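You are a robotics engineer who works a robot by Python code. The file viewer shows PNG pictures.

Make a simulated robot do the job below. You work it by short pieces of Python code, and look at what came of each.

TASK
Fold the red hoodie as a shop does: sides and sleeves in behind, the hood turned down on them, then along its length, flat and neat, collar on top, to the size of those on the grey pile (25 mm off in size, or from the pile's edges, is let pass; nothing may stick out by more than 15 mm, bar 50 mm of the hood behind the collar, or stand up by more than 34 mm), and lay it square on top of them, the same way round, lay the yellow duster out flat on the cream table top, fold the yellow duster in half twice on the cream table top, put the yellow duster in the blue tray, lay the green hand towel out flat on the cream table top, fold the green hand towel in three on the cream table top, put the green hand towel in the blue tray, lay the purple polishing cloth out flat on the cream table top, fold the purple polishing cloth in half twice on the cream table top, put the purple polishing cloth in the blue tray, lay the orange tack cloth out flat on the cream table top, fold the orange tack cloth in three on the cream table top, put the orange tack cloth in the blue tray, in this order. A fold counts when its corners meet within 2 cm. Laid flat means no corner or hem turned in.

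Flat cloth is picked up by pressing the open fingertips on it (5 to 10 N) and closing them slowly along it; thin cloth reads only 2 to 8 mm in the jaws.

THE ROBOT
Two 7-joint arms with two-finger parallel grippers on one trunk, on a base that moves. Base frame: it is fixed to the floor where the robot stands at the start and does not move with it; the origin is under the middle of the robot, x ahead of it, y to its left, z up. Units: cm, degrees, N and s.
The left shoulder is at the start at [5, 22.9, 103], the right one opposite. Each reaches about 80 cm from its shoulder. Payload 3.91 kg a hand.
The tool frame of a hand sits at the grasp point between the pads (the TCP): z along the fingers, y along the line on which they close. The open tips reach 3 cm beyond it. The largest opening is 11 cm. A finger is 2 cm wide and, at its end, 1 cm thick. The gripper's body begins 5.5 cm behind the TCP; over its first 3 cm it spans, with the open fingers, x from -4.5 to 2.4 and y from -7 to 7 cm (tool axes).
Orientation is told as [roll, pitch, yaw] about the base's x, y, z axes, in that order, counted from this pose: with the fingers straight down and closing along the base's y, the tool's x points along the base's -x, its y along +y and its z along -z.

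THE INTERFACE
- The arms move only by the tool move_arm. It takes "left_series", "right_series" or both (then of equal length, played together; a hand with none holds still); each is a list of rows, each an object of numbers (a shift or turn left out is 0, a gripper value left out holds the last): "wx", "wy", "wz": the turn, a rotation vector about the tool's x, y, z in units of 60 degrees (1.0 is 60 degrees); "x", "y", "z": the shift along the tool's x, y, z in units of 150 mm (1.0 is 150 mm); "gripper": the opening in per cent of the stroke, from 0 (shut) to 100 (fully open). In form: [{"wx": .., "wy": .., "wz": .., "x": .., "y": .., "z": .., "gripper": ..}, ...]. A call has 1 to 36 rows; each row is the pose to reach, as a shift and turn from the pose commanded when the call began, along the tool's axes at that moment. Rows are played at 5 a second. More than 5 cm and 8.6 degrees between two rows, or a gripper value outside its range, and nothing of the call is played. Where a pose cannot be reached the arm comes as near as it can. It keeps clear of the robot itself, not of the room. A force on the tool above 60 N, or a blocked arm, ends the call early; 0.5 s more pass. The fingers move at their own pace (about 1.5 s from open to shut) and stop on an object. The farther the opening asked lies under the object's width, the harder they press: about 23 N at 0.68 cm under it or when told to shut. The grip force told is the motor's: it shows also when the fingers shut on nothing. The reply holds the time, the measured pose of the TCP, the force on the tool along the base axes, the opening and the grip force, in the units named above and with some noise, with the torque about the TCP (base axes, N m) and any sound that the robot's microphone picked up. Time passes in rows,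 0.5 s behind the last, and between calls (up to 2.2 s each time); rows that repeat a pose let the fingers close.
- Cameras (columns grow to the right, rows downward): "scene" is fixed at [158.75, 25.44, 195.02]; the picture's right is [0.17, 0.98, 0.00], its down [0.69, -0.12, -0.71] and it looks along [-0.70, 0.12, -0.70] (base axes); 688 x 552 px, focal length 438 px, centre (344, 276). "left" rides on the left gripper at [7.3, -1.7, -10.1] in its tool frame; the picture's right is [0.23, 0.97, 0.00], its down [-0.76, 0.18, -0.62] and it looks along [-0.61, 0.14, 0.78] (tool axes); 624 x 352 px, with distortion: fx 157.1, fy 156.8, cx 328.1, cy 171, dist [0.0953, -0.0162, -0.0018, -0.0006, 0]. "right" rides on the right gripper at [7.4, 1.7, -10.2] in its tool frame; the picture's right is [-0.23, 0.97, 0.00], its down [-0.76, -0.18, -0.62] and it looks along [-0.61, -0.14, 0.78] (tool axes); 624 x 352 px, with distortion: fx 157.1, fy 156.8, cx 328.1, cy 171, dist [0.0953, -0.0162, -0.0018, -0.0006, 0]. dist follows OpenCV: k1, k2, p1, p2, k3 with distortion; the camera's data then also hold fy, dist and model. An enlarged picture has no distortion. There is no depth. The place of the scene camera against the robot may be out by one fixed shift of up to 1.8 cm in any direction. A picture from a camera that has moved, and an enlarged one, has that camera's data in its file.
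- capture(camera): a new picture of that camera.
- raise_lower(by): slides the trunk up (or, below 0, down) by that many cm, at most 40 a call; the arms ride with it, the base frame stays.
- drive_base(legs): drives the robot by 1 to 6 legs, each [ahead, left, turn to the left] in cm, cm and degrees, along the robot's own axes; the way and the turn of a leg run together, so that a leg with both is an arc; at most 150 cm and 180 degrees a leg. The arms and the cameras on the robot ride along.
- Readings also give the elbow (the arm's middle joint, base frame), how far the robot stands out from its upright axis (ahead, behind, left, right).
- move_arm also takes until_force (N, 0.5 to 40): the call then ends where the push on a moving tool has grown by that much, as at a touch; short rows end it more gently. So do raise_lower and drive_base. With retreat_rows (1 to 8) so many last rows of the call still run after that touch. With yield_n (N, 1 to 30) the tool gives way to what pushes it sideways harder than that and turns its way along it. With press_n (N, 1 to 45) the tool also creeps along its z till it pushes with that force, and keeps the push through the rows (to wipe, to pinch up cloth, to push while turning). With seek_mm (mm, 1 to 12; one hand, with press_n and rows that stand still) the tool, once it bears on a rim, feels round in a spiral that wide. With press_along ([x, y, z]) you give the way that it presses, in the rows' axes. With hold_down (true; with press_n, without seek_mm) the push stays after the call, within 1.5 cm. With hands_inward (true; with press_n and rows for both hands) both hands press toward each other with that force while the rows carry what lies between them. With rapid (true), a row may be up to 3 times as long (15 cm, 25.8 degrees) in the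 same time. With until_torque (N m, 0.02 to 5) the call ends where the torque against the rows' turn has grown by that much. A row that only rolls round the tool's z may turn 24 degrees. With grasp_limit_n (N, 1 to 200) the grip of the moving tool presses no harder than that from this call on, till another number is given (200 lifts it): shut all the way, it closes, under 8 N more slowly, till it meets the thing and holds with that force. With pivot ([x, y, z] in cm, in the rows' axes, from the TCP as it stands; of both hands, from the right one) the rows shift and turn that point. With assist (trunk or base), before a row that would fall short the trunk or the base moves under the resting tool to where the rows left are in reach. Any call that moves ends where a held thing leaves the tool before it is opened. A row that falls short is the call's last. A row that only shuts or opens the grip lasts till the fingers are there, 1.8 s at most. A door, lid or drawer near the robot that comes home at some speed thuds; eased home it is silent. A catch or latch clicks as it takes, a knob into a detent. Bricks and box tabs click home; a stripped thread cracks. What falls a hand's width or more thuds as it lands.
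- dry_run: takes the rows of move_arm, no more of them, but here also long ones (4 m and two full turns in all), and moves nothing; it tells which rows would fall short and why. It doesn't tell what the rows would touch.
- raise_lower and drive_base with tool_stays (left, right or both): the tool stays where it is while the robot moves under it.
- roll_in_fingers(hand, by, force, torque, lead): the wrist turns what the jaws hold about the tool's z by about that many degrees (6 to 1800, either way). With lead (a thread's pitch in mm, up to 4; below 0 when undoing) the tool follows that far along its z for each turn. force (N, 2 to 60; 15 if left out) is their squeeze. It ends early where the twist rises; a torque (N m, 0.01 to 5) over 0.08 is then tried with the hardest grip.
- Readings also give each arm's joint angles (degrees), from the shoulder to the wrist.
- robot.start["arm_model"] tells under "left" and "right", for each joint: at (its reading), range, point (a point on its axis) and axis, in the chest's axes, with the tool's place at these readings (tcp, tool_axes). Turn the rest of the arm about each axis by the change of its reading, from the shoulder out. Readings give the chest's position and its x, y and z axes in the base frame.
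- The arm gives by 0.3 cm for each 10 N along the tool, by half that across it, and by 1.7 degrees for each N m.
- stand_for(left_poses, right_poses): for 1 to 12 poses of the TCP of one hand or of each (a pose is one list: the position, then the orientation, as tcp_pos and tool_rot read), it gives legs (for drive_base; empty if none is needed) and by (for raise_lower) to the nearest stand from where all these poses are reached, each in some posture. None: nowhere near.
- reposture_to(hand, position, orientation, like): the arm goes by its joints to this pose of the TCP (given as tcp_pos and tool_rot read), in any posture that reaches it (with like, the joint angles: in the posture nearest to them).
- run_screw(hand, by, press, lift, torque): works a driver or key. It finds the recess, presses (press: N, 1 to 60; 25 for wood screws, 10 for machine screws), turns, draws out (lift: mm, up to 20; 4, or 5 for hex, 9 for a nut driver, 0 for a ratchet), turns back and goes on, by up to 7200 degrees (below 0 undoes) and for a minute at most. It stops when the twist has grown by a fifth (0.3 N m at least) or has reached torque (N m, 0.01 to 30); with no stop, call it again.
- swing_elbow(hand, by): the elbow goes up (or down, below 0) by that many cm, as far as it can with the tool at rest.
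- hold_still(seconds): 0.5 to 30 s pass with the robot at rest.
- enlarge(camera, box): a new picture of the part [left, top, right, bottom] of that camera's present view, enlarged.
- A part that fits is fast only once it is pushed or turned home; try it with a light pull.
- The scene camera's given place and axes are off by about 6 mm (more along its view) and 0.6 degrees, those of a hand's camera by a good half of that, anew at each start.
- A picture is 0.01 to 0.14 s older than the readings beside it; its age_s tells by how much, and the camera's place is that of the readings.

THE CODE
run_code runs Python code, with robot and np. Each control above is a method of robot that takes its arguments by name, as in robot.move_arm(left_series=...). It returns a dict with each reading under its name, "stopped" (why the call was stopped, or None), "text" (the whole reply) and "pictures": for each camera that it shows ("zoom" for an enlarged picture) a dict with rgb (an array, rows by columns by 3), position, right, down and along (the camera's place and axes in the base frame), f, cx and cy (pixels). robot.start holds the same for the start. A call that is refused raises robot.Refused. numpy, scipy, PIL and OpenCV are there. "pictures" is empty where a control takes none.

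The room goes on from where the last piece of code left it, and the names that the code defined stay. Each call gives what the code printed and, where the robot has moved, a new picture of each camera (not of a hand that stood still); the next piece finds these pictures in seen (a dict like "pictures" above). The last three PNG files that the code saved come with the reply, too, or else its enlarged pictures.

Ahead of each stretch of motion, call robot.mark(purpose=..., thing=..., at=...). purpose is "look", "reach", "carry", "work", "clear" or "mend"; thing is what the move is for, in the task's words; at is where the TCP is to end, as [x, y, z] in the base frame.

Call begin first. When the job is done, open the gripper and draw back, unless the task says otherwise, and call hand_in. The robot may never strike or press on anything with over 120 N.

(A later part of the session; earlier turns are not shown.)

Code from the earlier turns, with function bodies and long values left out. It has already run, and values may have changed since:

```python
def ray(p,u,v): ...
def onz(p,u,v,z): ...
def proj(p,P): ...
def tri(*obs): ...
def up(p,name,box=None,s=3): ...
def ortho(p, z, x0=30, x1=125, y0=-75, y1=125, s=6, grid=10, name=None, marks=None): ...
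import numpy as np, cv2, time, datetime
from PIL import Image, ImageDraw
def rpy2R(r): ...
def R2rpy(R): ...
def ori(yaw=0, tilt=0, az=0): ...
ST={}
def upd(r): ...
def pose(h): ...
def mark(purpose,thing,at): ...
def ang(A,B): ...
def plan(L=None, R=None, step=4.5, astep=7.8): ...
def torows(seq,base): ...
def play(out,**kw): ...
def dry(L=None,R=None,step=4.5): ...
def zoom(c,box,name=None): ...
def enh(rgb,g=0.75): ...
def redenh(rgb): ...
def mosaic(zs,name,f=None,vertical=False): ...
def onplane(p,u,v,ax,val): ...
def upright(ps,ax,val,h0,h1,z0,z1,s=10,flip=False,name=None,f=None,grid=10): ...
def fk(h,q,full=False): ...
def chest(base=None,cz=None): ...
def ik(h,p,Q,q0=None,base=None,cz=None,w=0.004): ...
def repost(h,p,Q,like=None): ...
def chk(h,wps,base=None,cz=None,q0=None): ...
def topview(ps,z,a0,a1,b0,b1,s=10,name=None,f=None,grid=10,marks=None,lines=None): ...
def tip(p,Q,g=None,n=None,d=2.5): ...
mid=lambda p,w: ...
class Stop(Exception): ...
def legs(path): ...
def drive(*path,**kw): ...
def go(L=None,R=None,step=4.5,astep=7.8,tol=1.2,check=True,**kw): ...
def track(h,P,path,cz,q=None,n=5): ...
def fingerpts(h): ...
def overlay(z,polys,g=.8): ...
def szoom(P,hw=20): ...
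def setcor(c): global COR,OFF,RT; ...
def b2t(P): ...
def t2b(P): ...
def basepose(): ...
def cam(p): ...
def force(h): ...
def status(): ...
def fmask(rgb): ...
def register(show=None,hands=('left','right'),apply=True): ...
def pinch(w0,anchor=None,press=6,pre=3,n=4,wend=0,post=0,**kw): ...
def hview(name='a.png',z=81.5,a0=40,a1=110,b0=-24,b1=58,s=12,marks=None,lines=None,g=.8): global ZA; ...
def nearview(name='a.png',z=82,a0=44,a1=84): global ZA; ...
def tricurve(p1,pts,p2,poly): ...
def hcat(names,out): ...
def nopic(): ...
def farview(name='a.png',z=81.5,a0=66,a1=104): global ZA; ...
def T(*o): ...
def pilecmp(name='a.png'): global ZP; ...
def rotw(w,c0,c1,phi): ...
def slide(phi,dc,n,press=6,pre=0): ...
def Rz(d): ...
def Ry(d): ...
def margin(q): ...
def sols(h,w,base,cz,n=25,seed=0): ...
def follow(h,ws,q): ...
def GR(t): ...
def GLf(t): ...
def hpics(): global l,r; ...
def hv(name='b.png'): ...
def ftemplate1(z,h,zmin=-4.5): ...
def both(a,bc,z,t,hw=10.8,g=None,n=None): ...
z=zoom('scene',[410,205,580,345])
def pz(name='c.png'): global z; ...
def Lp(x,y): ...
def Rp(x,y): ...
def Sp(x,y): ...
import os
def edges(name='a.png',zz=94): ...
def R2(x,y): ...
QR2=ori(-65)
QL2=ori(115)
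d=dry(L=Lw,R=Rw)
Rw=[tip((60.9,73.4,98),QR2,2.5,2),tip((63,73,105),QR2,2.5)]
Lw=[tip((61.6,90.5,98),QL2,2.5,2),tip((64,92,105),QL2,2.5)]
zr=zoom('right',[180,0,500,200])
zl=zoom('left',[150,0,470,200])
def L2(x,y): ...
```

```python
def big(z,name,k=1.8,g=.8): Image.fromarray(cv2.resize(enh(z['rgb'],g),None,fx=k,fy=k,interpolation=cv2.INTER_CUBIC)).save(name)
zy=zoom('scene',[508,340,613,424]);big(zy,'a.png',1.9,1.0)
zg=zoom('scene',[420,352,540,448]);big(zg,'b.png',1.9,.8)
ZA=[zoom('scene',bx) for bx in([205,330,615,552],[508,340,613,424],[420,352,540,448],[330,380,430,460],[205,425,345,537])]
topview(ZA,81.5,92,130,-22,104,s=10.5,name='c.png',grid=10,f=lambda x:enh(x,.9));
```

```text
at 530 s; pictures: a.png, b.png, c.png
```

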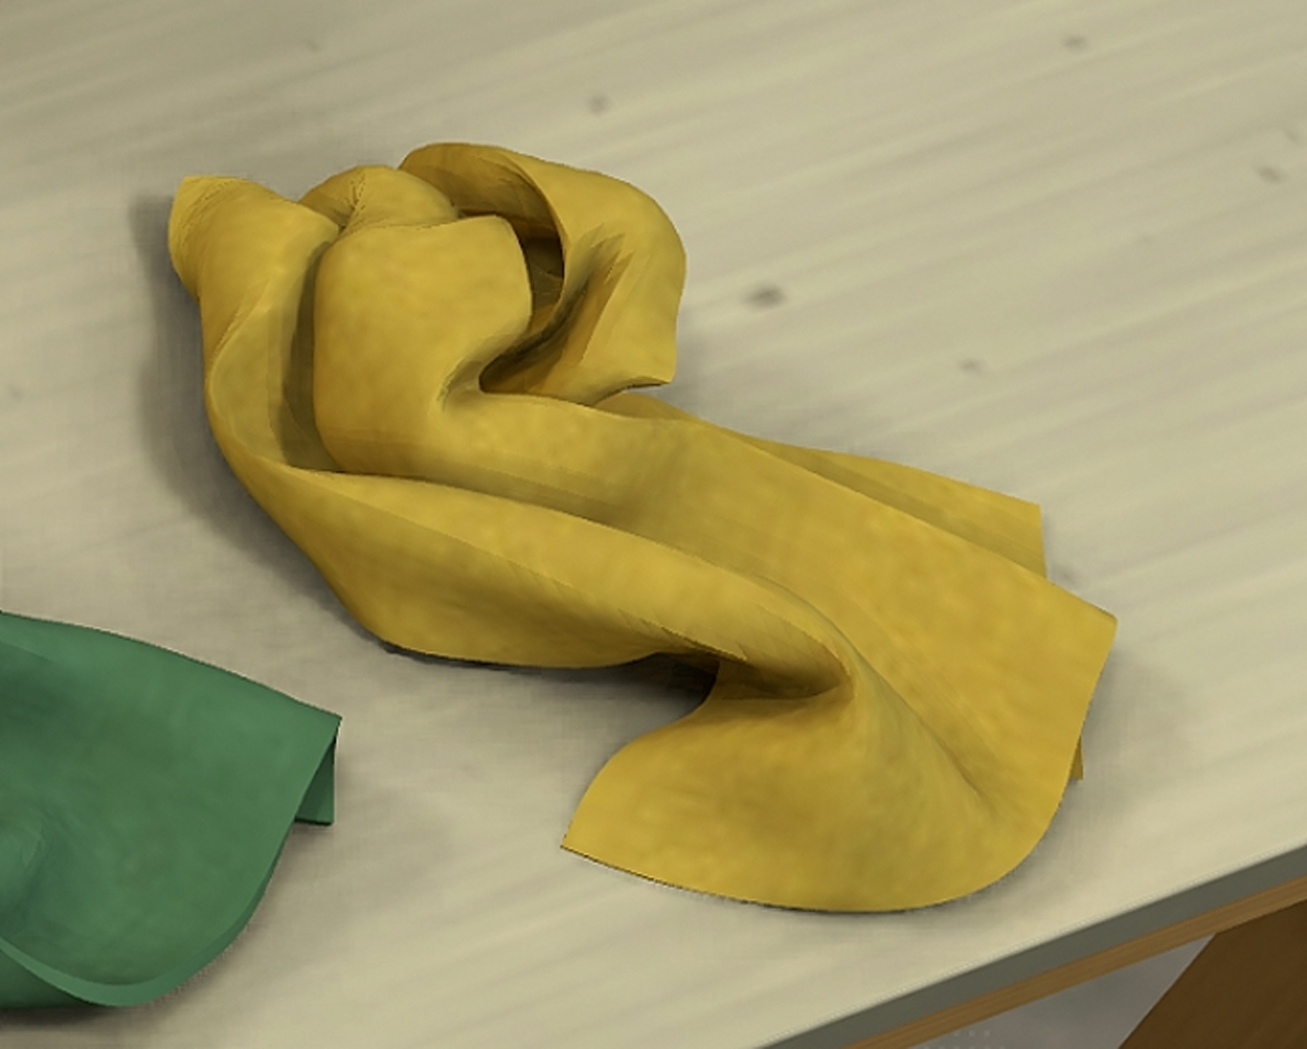

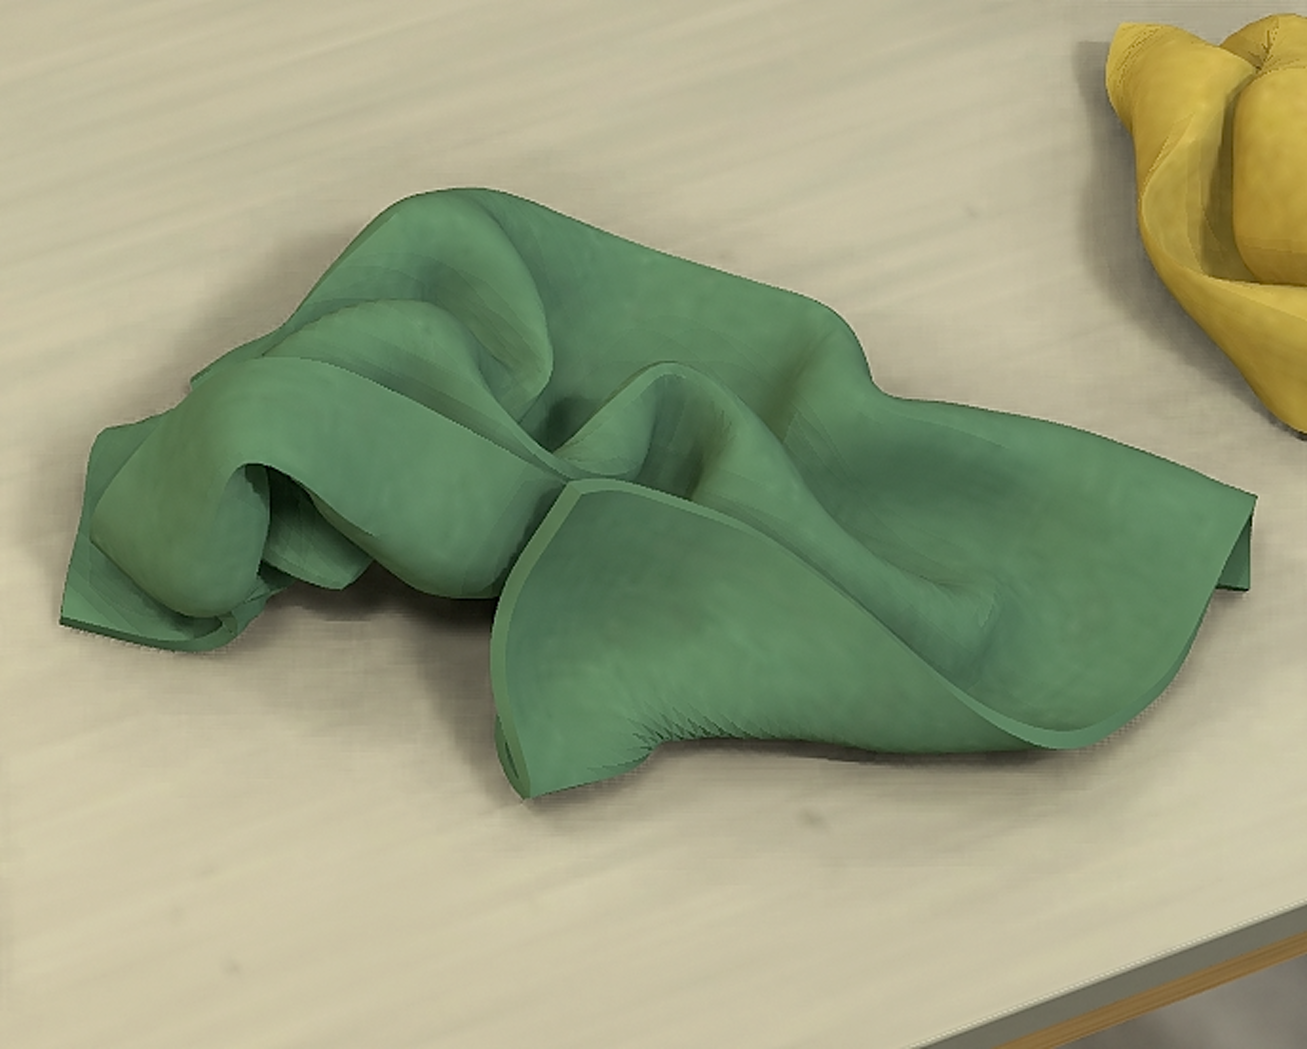

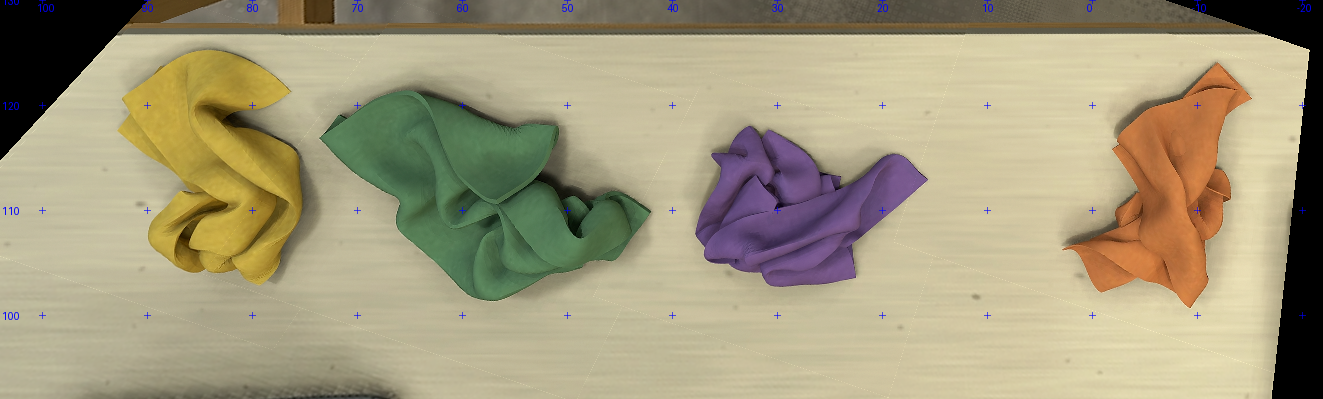

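```python
for nm,(u,v) in dict(lobe=(215,200),mid=(370,185),loop=(450,150),hump=(420,270)).items():
    print(nm,[onz(zy,u/1.9,v/1.9,zz)[:2].round(1) for zz in(82,84,86)])
B=[27.3,54.5,0]
chk('left',[tip((85,77.5,104),ori(180,20,0)),tip((103,77.5,97),ori(180,36,0)),tip((105,77.5,88),ori(180,31,0)),tip((105.3,77.5,82.5),ori(180,30,0))],base=B,cz=106,q0=[100,10,-85,50,-86,90,45])
p,Q,pts=fk('left',[92,0,-89,3,-90,92,48],True);print(np.linalg.norm(pts[5]-pts[1]),np.linalg.norm(pts[5]-p),pts.round(1))
```

```text
lobe [array([104. ,  79.2]), array([105. ,  77.8]), array([106. ,  76.4])]
mid [array([104.9,  83.1]), array([105.8,  81.6]), array([106.8,  80.2])]
loop [array([104.6,  85.7]), array([105.6,  84.1]), array([106.6,  82.6])]
hump [array([107.4,  82.7]), array([108.3,  81.2]), array([109.3,  79.8])]
l [ 84.  78. 106.] [108  40 -84  82 -92  94  42] err 0.0 elbow [ 56.  96. 114.]
l [102.  78.  99.] [  98   21  -88   42 -102   65   23] err 0.0 elbow [ 62.  86. 110.]
l [104.  78.  90.] [ 90   4 -84   8 -98  60   5] err 0.3 elbow [ 64.  78. 106.]
l [104.  78.  85.] [ 85   4 -85   8 -98  55   5] err 1.0 elbow [ 63.  77. 103.]
61.08417855310458 18.99999999067138 [[ 5.  16.5  0. ]
 [ 5.  22.9  0. ]
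 [14.3 22.9  0.3]
 [36.  20.9  1.1]
 [45.7 22.4  1.4]
 [66.  21.3  2.2]
 [66.  21.2 -3.3]]
at 530 s; pictures: none, as the robot has not moved
```

```python
B=[20.3,82,-68]
for yw in (180,135,90):
    chk('left',[tip((75,80,112),ori(yw,15,0)),tip((108,85,100),ori(yw,36,0)),tip((111.5,86,83),ori(yw,32,0)),tip((106,80,110),ori(yw,40,0)),tip((100,55,131),ori(yw,45,-20))],base=B,cz=121.5,q0=[90,70,-80,70,-86,100,yw-150])
print(ST['stands out'])
```

```text
l [ 74.  80. 114.] [ 98 115 -70 131 -90 111  81] err 0.0 elbow [ 66. 107. 121.]
l [107.  85. 102.] [  84  102  -94   71 -112   54   48] err 0.0 elbow [ 71. 101. 122.]
l [110.  86.  85.] [ 44  75 -86  30 -71  31  23] err 0.0 elbow [ 74.  91. 115.]
l [104.  80. 112.] [  52  103  -54   80 -113   65   55] err 0.0 elbow [ 71. 101. 126.]
l [ 98.  56. 133.] [ 104   58  -57   59 -139   95   51] err 0.0 elbow [ 74.  80. 127.]
l [ 74.  80. 114.] [ 98 115 -70 131 -90 111  36] err 0.0 elbow [ 66. 107. 121.]
l [107.  85. 102.] [  84  102  -94   71 -112   54    3] err 0.0 elbow [ 71. 101. 122.]
l [110.  86.  85.] [ 44  75 -86  30 -71  31 -22] err 0.0 elbow [ 74.  91. 115.]
l [104.  80. 112.] [  52  103  -54   80 -113   65   10] err 0.0 elbow [ 71. 101. 126.]
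l [ 98.  56. 133.] [ 104   58  -57   59 -139   95    6] err 0.0 elbow [ 74.  80. 127.]
l [ 74.  80. 114.] [ 98 115 -70 131 -90 111  -9] err 0.0 elbow [ 66. 107. 121.]
l [107.  85. 102.] [  84  102  -94   71 -112   54  -42] err 0.0 elbow [ 71. 101. 122.]
l [110.  86.  85.] [ 44  75 -86  30 -71  31 -67] err 0.0 elbow [ 74.  91. 115.]
l [104.  80. 112.] [  52  103  -54   80 -113   65  -35] err 0.0 elbow [ 71. 101. 126.]
l [ 98.  56. 133.] [ 104   58  -57   59 -139   95  -39] err 0.0 elbow [ 74.  80. 127.]
[45.4, 29.5, 44.8, 44.4]
at 530 s; pictures: none, as the robot has not moved
```

```python
mark('reach','yellow duster',[110,86,86])
go(L=[tip((70,88,110),ori(135,12,0),6)],R=[tip((58,60,108),ori(-80,5,0),6)])
drive([19,82.7,0.2],[19.3,82,-68],tool_stays='left');status()
go(L=[tip((92,85,107),ori(135,28,0),6),tip((108,85,96),ori(135,33,0),6)]);status()
register(hands=('left',),apply=False)
hpics();zl=zoom('left',[200,20,460,200]);big(zl,'b.png',2,1.0)
zy=zoom('scene',[508,340,613,424]);big(zy,'a.png',1.6,1.0)
```

```text
L tip [ 70.1  88.3 110.2] z [ 0.21  0.01 -0.98] y [-0.69 -0.71 -0.15] w 6.0 F [ 0.9 -0.2  0.2] q [104, 134, -70, 139, -86, 114, 24]
R tip [ 10.3  43.2 107.8] z [ 0.03 -0.09 -1.  ] y [ 0.53 -0.84  0.09] w 5.95 F [-0.8 -0.6  0. ] q [90, 65, -70, 136, -81, 102, -28]
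base [ 19.2  81.7 -67.6] chest 121.2 t 542.6 | 11:33
L tip [108.   85.   95.8] z [ 0.55  0.   -0.84] y [-0.59 -0.71 -0.39] w 6.0 F [-0.4  0.5 -0.4] q [80, 96, -97, 62, -104, 49, -2]
R tip [ 10.3  43.2 107.8] z [ 0.03 -0.09 -1.  ] y [ 0.53 -0.84  0.09] w 5.95 F [ 0.9  0.4 -0.5] q [90, 64, -70, 136, -81, 102, -28]
base [ 19.2  81.7 -67.6] chest 120.96 t 545.3 | 11:33
left score 0.77 shift [ 0.59 -0.23]
COR [-0.6 -0.2  0.9]
at 545 s; pictures: scene, right, left, b.png, a.png
```

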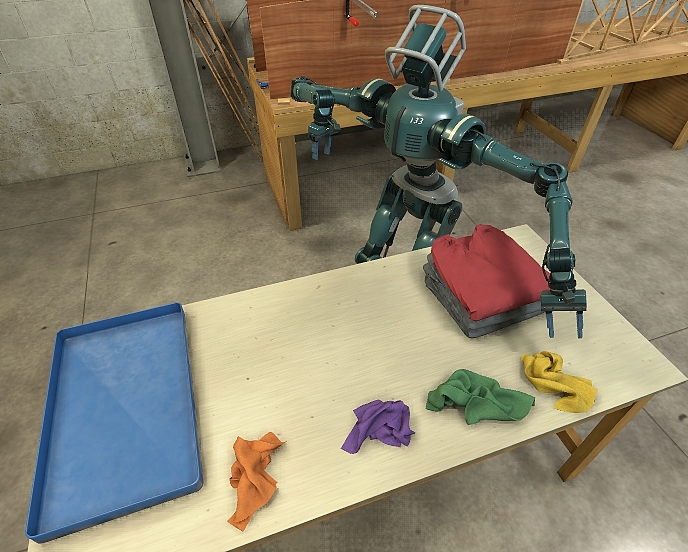

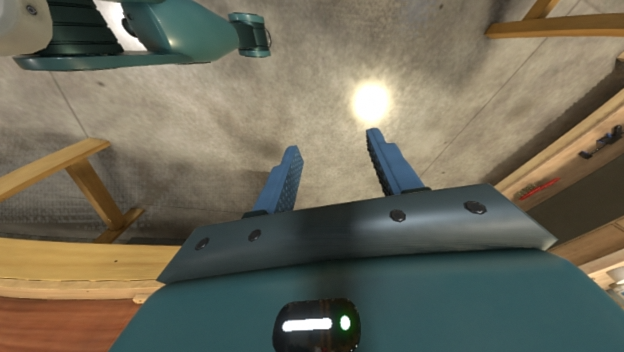

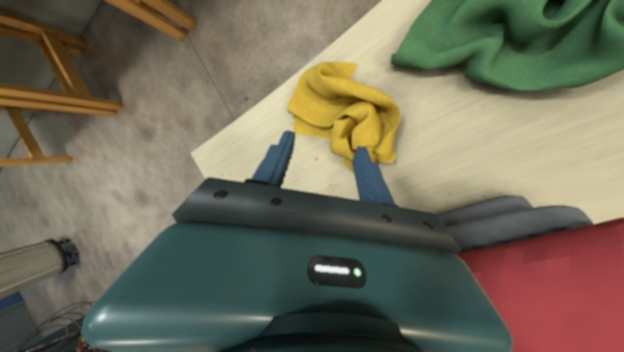

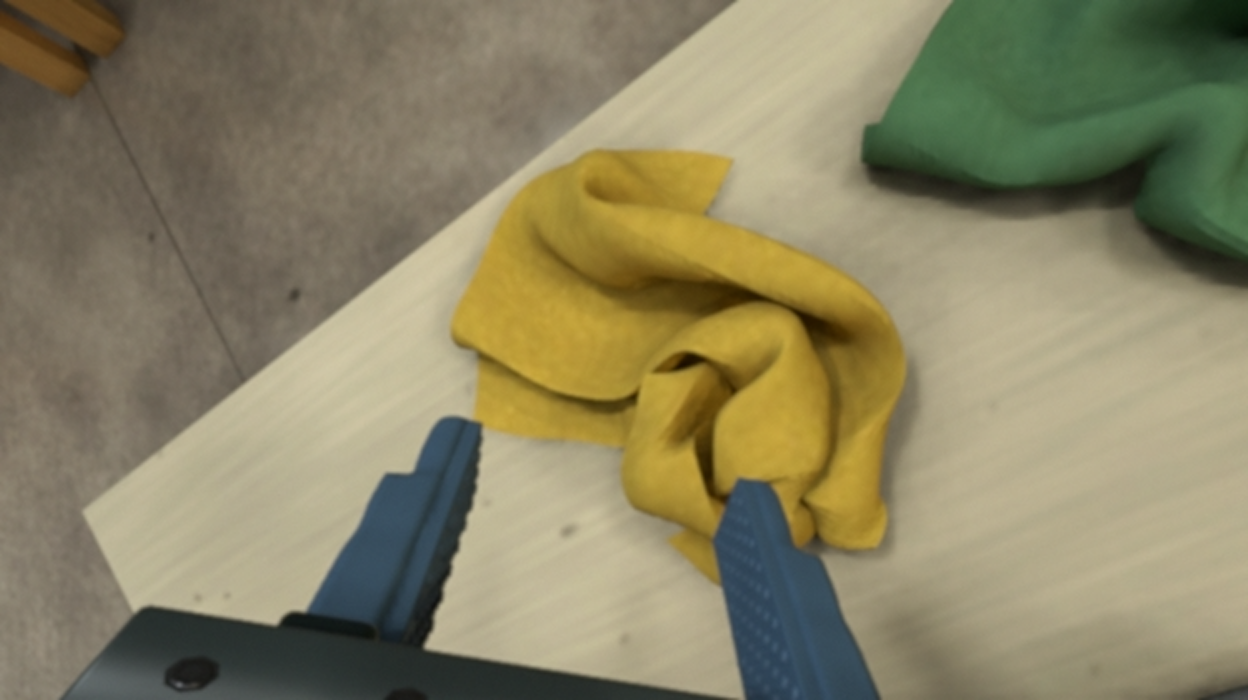

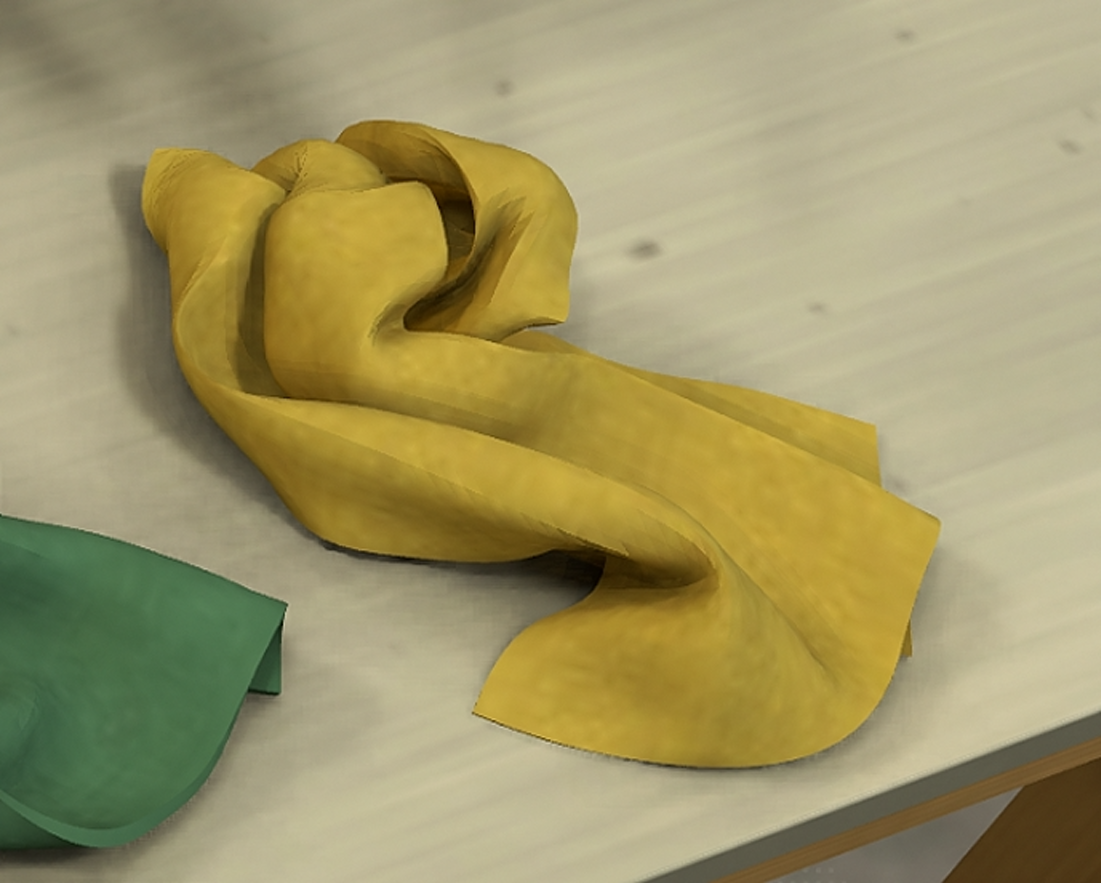

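```python
print(zl['position'],onz(zl,670/2,538/2,80.3),onz(zl,478/2,428/2,80.3),onz(zy,877/1.6,426/1.6,80.3),onz(zl,732/2,158/2,80.3),onz(zy,473/1.6,713/1.6,80.3))
print(tri((zl,645/2,375/2),(zy,567/1.6,321/1.6)),tri((zl,878/2,547/2),(zy,155/1.6,150/1.6)),tri((zl,628/2,490/2),(zy,560/1.6,180/1.6)))
zl2=zoom('left',[325,115,405,180]);big(zl2,'b.png',1.6,1.0)
topview([zl],80.3,96,128,72,104,s=26,name='a.png',grid=2);
```

```text
[106.48833385  80.7325006  109.83      ] [106.65585991  87.74581158  80.3       ] [115.7816918   94.03402116  80.3       ] [117.14412473  93.84665795  80.3       ] [119.64190613  78.27681157  80.3       ] [120.87499645  77.09580438  80.3       ]
(array([112.90163341,  84.90364257,  83.99323725]), [0.05, 0.05]) (array([102.43196836,  79.7845704 ,  80.60891947]), [0.03, 0.03]) (array([109.13595588,  87.44320378,  84.55158039]), [0.03, 0.03])
at 545 s; pictures: b.png, a.png
```

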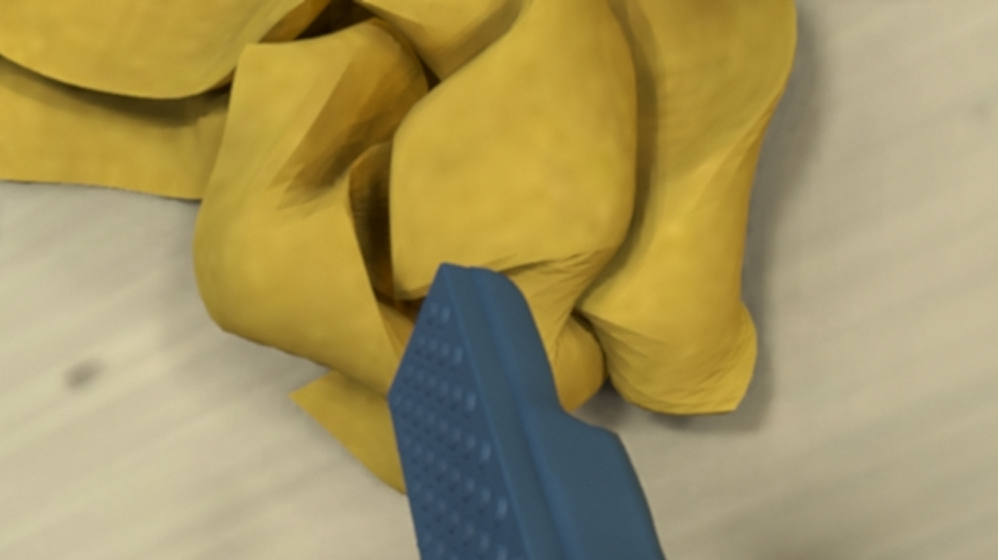

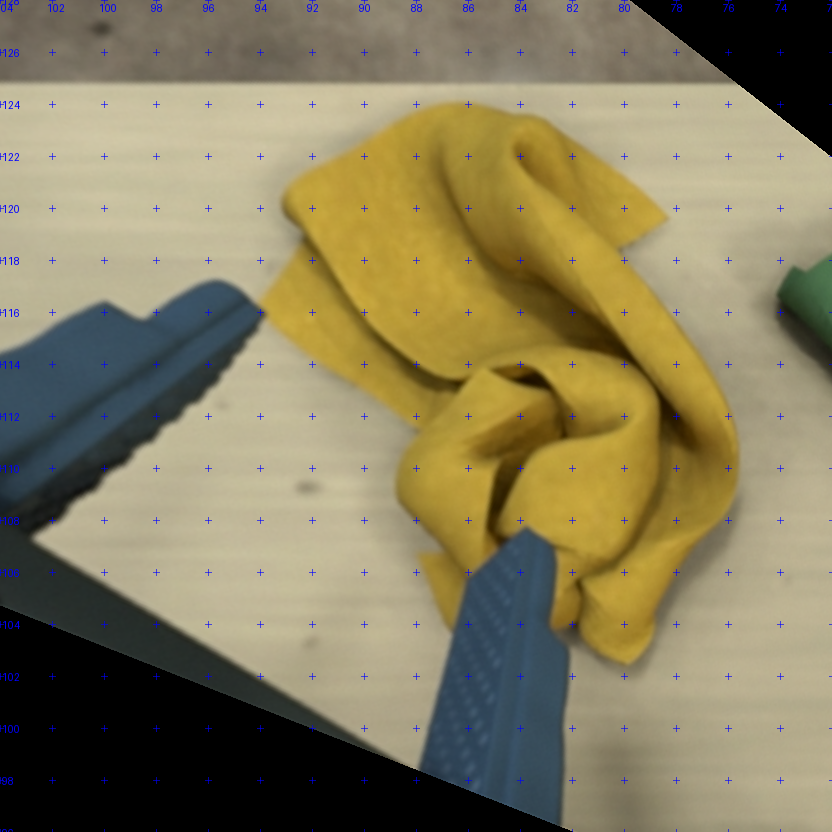

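```python
Q=ori(172,22,0)
mark('reach','yellow duster',[104.5,87.7,82.6])
go(L=[tip((105.6,87.8,86.5),Q,4)]);status()
hpics();zl=zoom('left',[250,60,430,200]);big(zl,'b.png',1.6,1.0)
topview([zl],80.3,98,114,78,96,s=40,name='a.png',grid=2);print(zl['position'])
```

```text
L tip [105.5  87.7  86.6] z [ 0.37 -0.   -0.93] y [-0.13 -0.99 -0.05] w 4.01 F [-0.5  0.3  0.2] q [70, 89, -108, 49, -74, 42, 20]
R tip [ 10.3  43.2 107.8] z [ 0.03 -0.09 -1.  ] y [ 0.53 -0.84  0.09] w 5.95 F [-0.3 -0.1 -0.2] q [90, 64, -70, 136, -81, 102, -28]
base [ 19.2  81.7 -67.6] chest 120.96 t 546.8 | 11:34
[107.82324447  88.29972688 100.92      ]
at 547 s; pictures: scene, left, b.png, a.png
```

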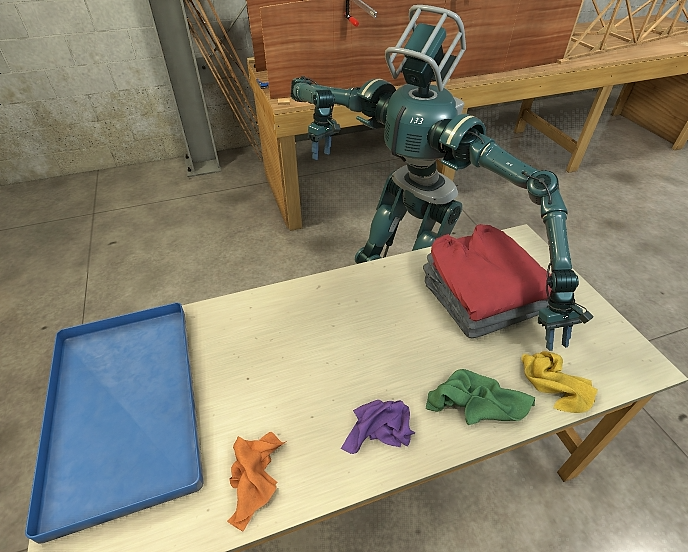

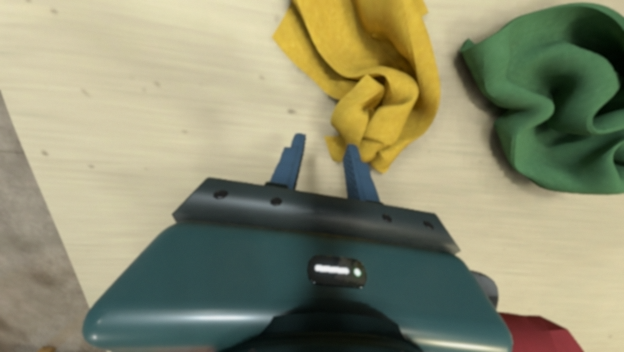

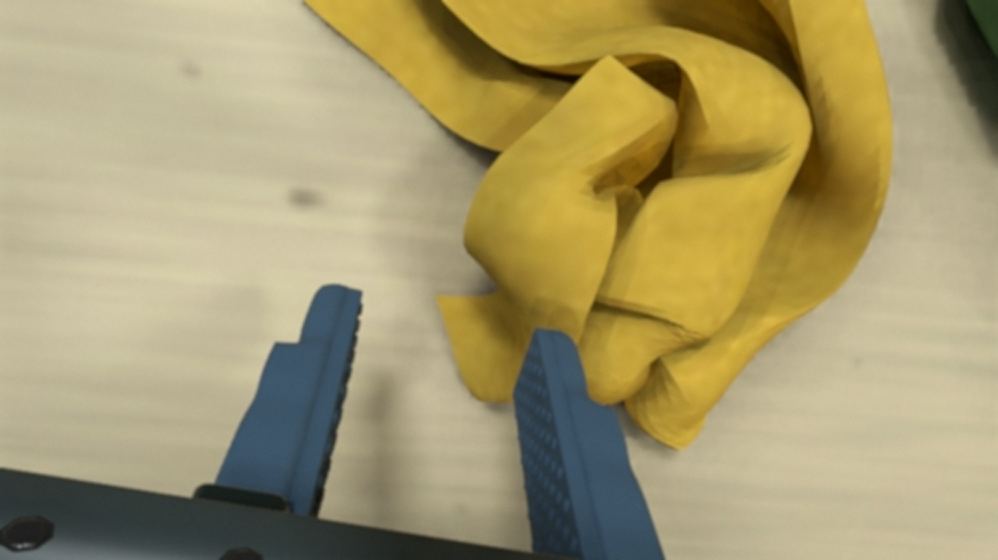

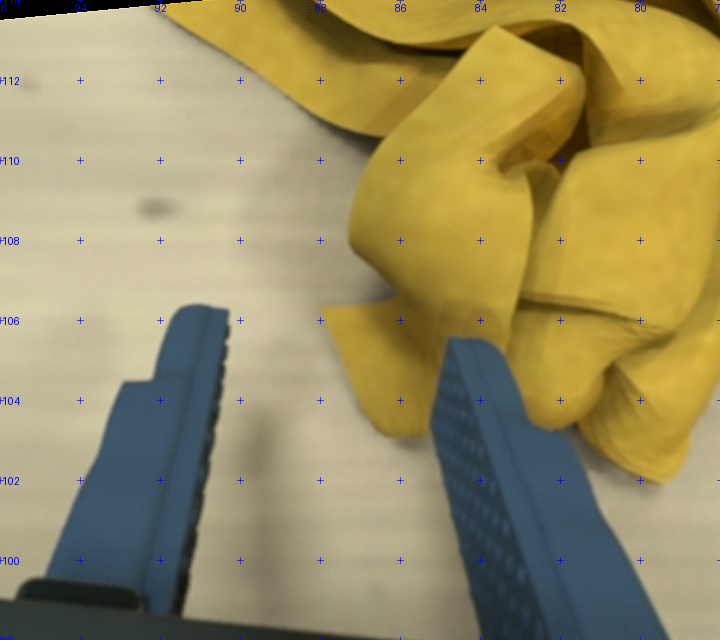

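```python
zl2=zoom('left',[330,62,420,125]);zy2=zoom('scene',[535,349,580,385])
Image.fromarray(cv2.resize(enh(zl2['rgb'],1.2),None,fx=1.9,fy=1.9,interpolation=cv2.INTER_CUBIC)).save('b.png');big(zy2,'a.png',1.5,1.1)
```

```text
at 547 s; pictures: b.png, a.png
```

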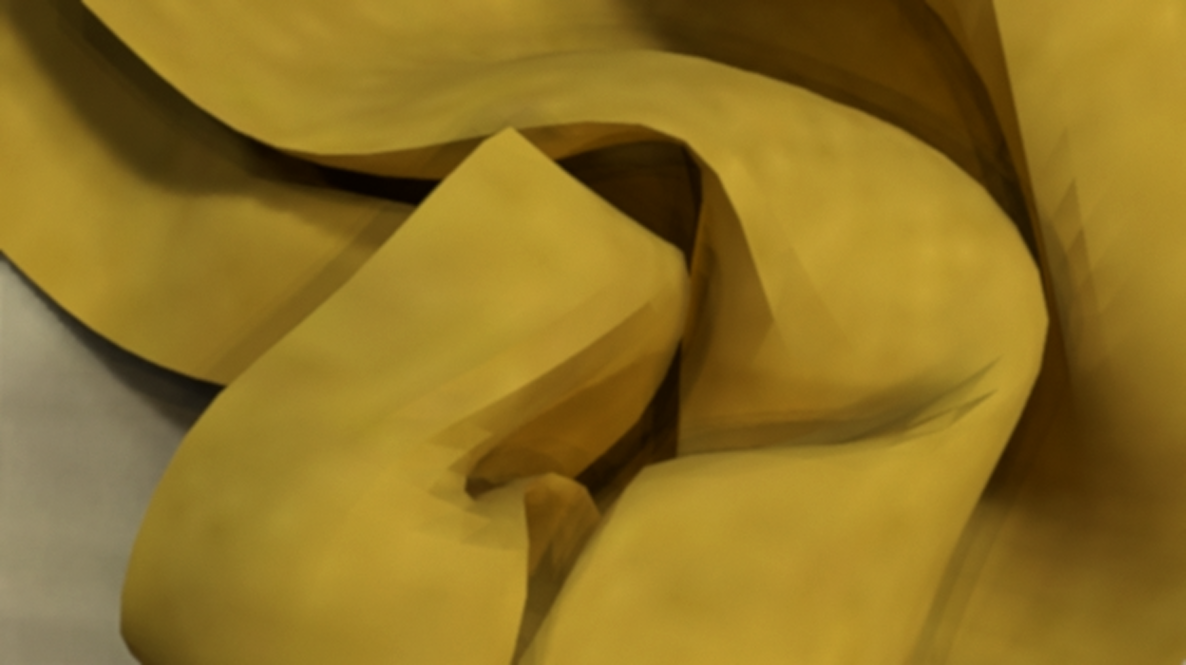

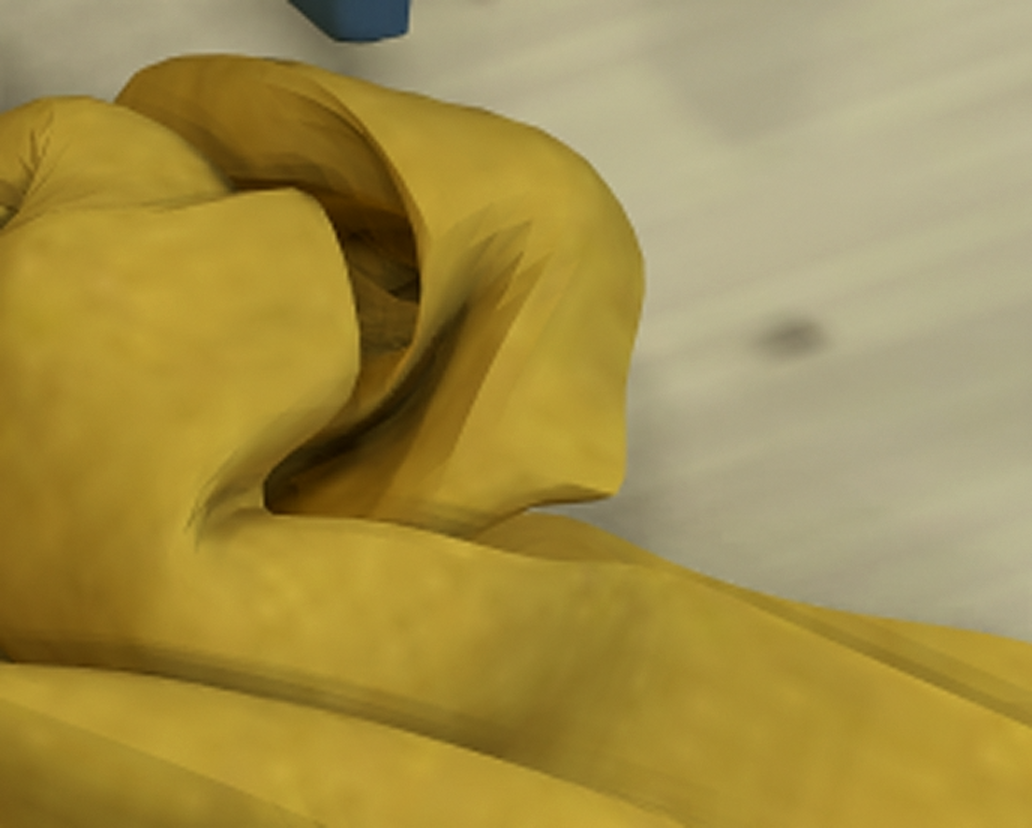

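```python
Q=ori(170,22,0)
go(L=[tip((104.9,87.5,83),Q,3.6),tip((104.9,87.5,81.3),Q,3.6)]);status()
y=Q[:,1]*np.sign(Q[1,1]);y[2]=0
pinch({'left':3.6},anchor={'left':y},press=6,pre=3,n=4);status()
hpics();zl=zoom('left',[250,60,430,200]);big(zl,'b.png',1.6,1.0)
```

```text
L tip [105.   87.6  81.3] z [ 0.38 -0.   -0.93] y [-0.16 -0.98 -0.06] w 3.59 F [-0.4  0.5 -0.3] q [60, 83, -112, 43, -61, 34, 14]
R tip [ 10.3  43.2 107.8] z [ 0.03 -0.09 -1.  ] y [ 0.53 -0.84  0.09] w 5.95 F [ 0.3 -0.3  0.5] q [90, 64, -70, 136, -81, 102, -28]
base [ 19.2  81.7 -67.6] chest 120.96 t 548.2 | 11:35
L tip [105.5  89.1  80.9] z [ 0.38 -0.   -0.93] y [-0.16 -0.98 -0.06] w 0.0 F [-0.  -1.   2.6] q [56, 82, -110, 40, -53, 33, 7]
R tip [ 10.3  43.2 107.8] z [ 0.03 -0.09 -1.  ] y [ 0.53 -0.84  0.09] w 5.95 F [-0.3 -0.2  1.3] q [90, 64, -70, 136, -81, 102, -28]
base [ 19.2  81.7 -67.6] chest 120.96 t 550.1 | 11:35
at 550 s; pictures: scene, left, b.png
```

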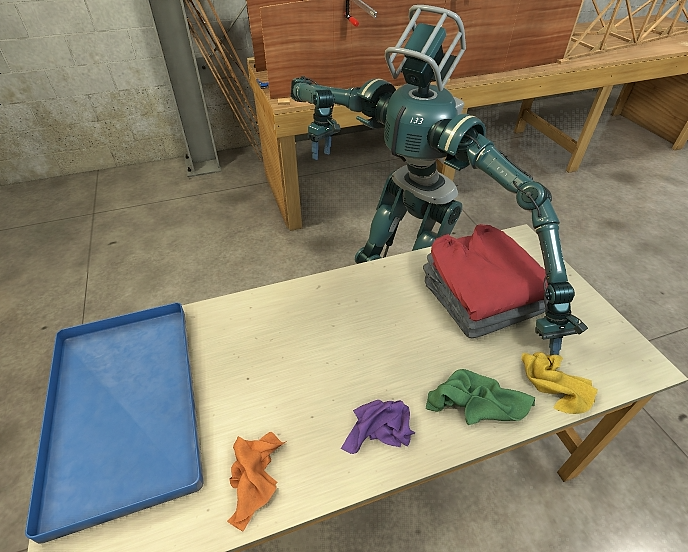

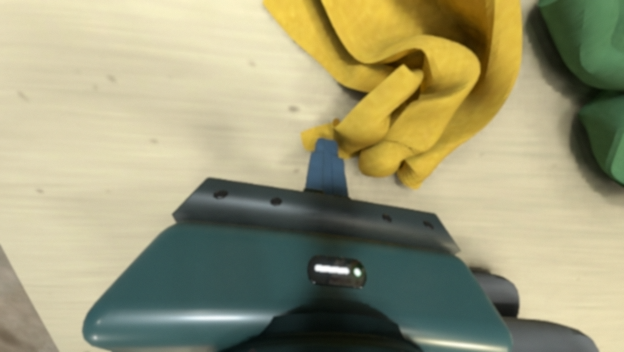

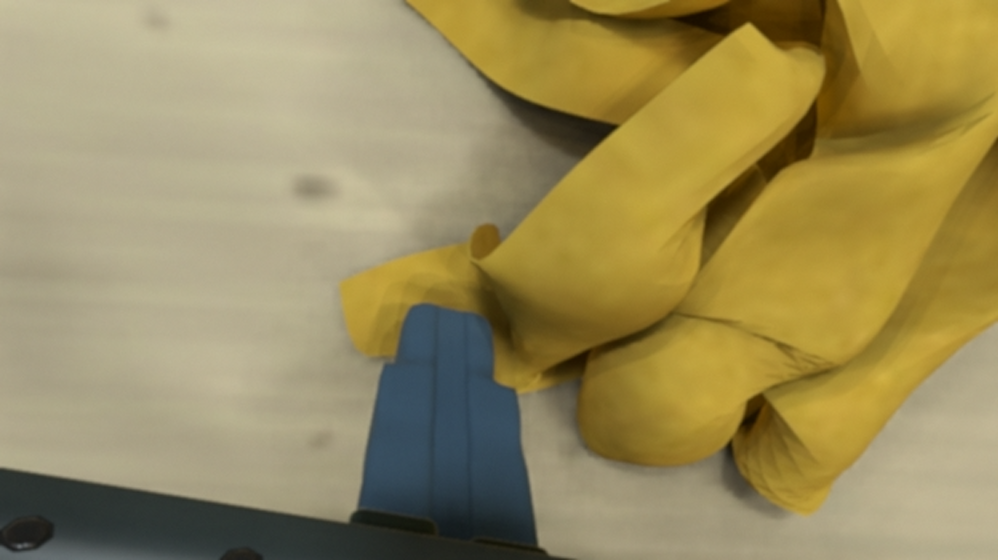

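```python
mark('mend','yellow duster',[110,84,85])
Q=ori(205,32,0)
go(L=[tip((105.5,89,84),ori(175,23,0),1),tip((109.5,85,89.5),Q,4)]);status()
hpics();zl=zoom('left',[260,70,420,190]);big(zl,'b.png',1.8,1.0)
zy2=zoom('scene',[525,345,590,397]);big(zy2,'a.png',1.5,1.1);print(zl['position'])
```

```text
L tip [109.6  85.1  89.6] z [ 0.52  0.01 -0.85] y [ 0.37 -0.9   0.22] w 4.0 F [0.5 0.6 0.3] q [71, 87, -104, 47, -88, 38, 62]
R tip [ 10.3  43.2 107.8] z [ 0.03 -0.09 -1.  ] y [ 0.53 -0.84  0.09] w 5.95 F [ 1.1  0.6 -0.2] q [90, 64, -70, 136, -81, 102, -28]
base [ 19.2  81.7 -67.6] chest 120.96 t 551.8 | 11:35
[107.8149688   89.51312356 103.21      ]
at 552 s; pictures: scene, left, b.png, a.png
```

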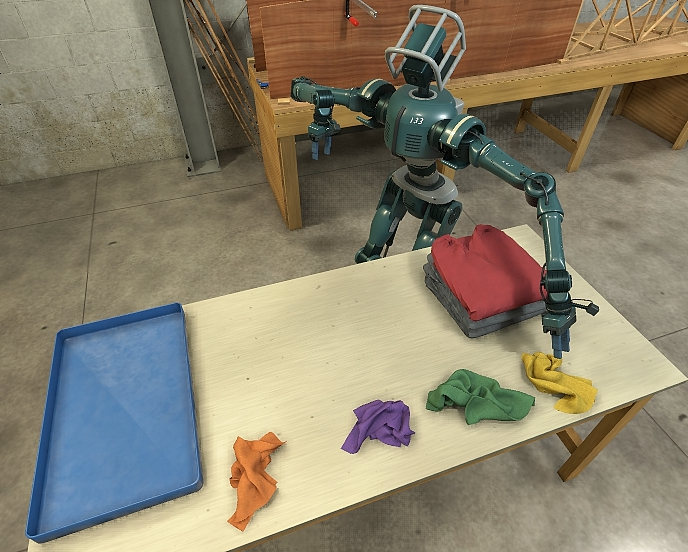

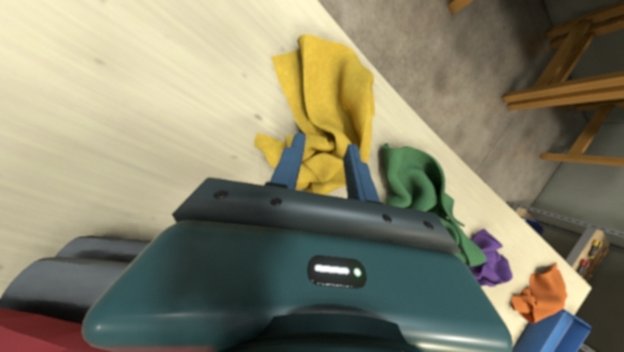

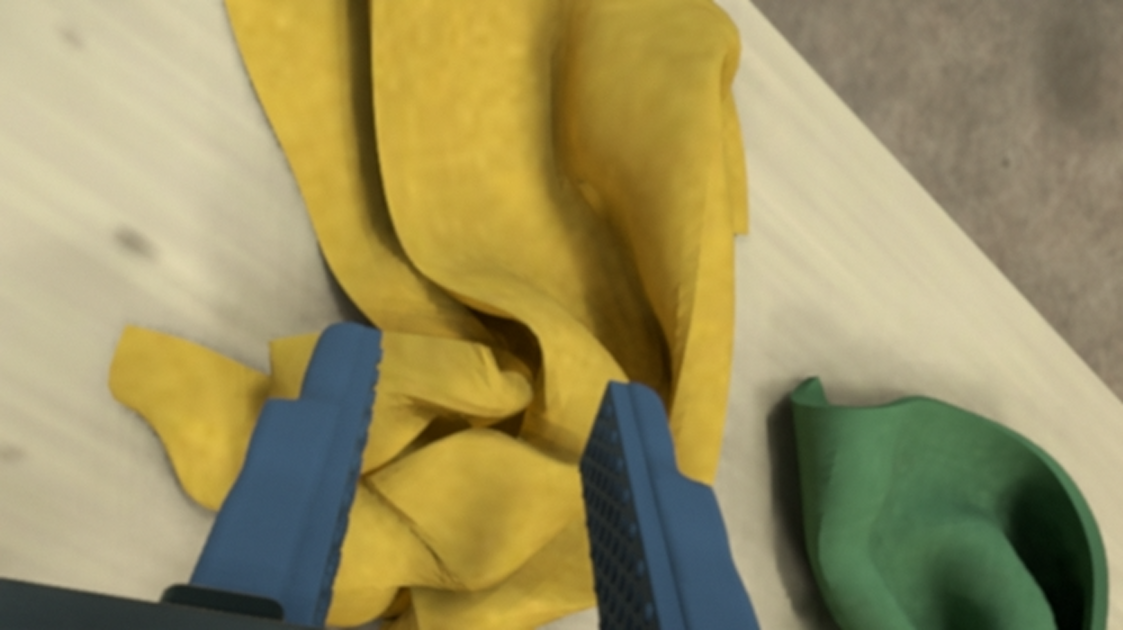

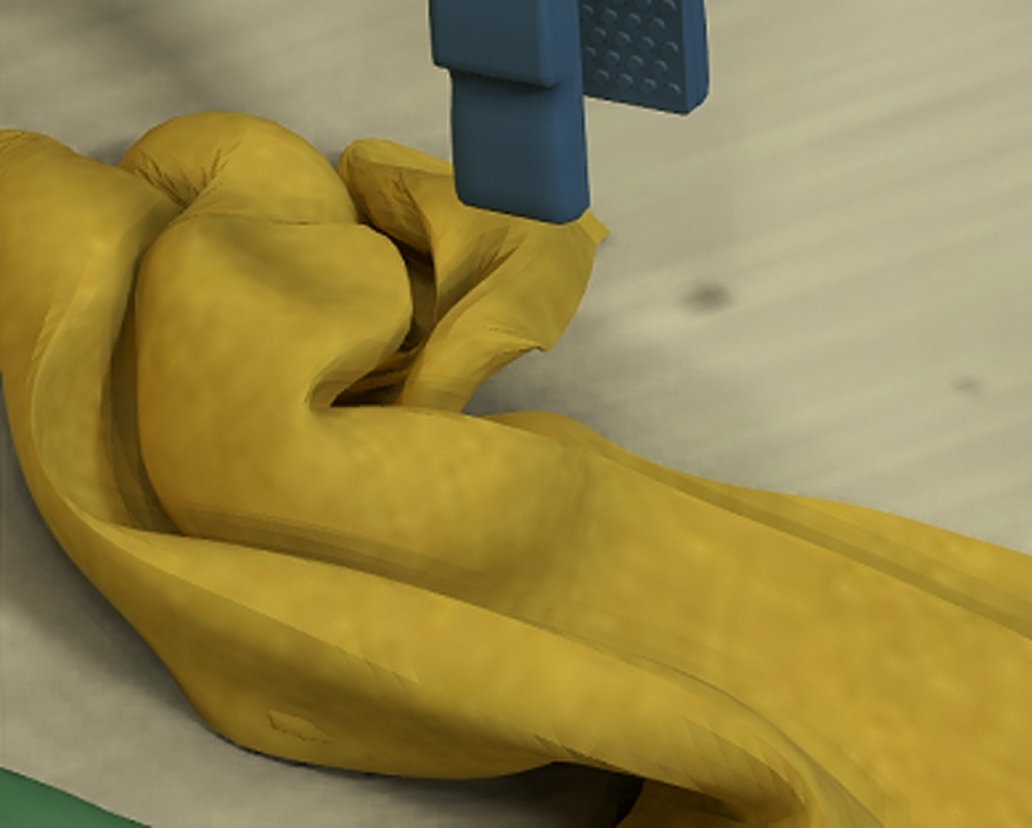

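```python
topview([zl],80.3,98,114,78,96,s=40,name='a.png',grid=2);
print(onz(zl,128/1.8,325/1.8,80.3),onz(zl,108/1.8,385/1.8,80.3),onz(zl,215/1.8,510/1.8,80.3),onz(zl,268/1.8,373/1.8,80.3))
```

```text
[107.11940551  91.1044495   80.3       ] [105.61897162  90.7822322   80.3       ] [104.18803886  87.09928591  80.3       ] [107.93731406  87.7817196   80.3       ]
at 552 s; pictures: a.png
```

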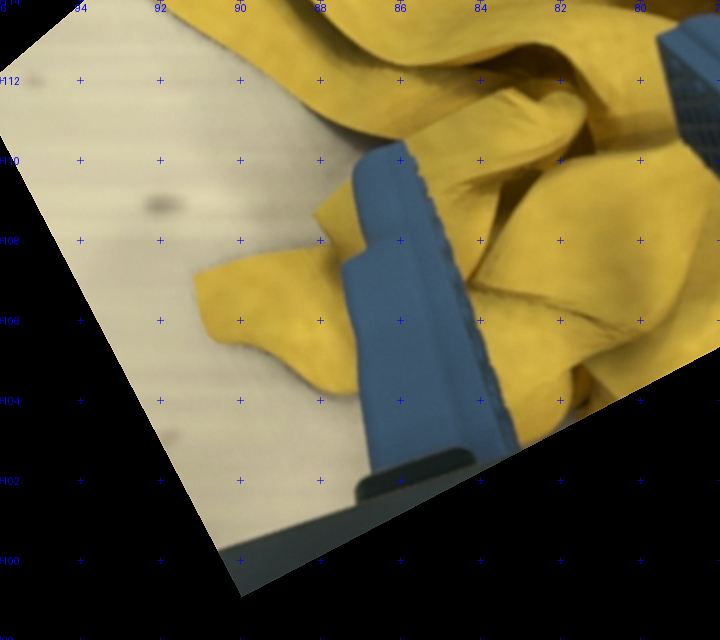

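```python
Q=ori(183,20,0)
go(L=[tip((107.2,88.9,84.5),Q,2.8),tip((107.0,88.9,81.2),Q,2.8,2)]);status()
pinch({'left':2.8},press=7,pre=5,n=5);status()
hpics();zl=zoom('left',[270,80,400,180]);big(zl,'b.png',1.6,1.0)
```

```text
L tip [106.9  88.9  81.1] z [ 0.34 -0.   -0.94] y [ 0.04 -1.    0.02] w 2.79 F [ 0.8 -0.9  0.8] q [48, 74, -102, 22, -45, 43, 9]
R tip [ 10.3  43.2 107.8] z [ 0.03 -0.09 -1.  ] y [ 0.53 -0.84  0.09] w 5.95 F [-0.3  0.1  0.9] q [90, 64, -70, 136, -81, 102, -28]
base [ 19.2  81.7 -67.6] chest 120.96 t 553.5 | 11:36
L tip [107.1  88.8  81. ] z [ 0.35 -0.   -0.94] y [ 0.04 -1.    0.02] w 0.01 F [-0.7 -1.2  6.5] q [47, 72, -101, 19, -44, 43, 8]
R tip [ 10.2  43.2 107.8] z [ 0.04 -0.09 -1.  ] y [ 0.53 -0.84  0.09] w 5.95 F [-0.3 -0.4 -0.3] q [90, 64, -70, 136, -81, 102, -28]
base [ 19.2  81.7 -67.6] chest 121.13 t 556.1 | 11:36
at 556 s; pictures: scene, left, b.png
```

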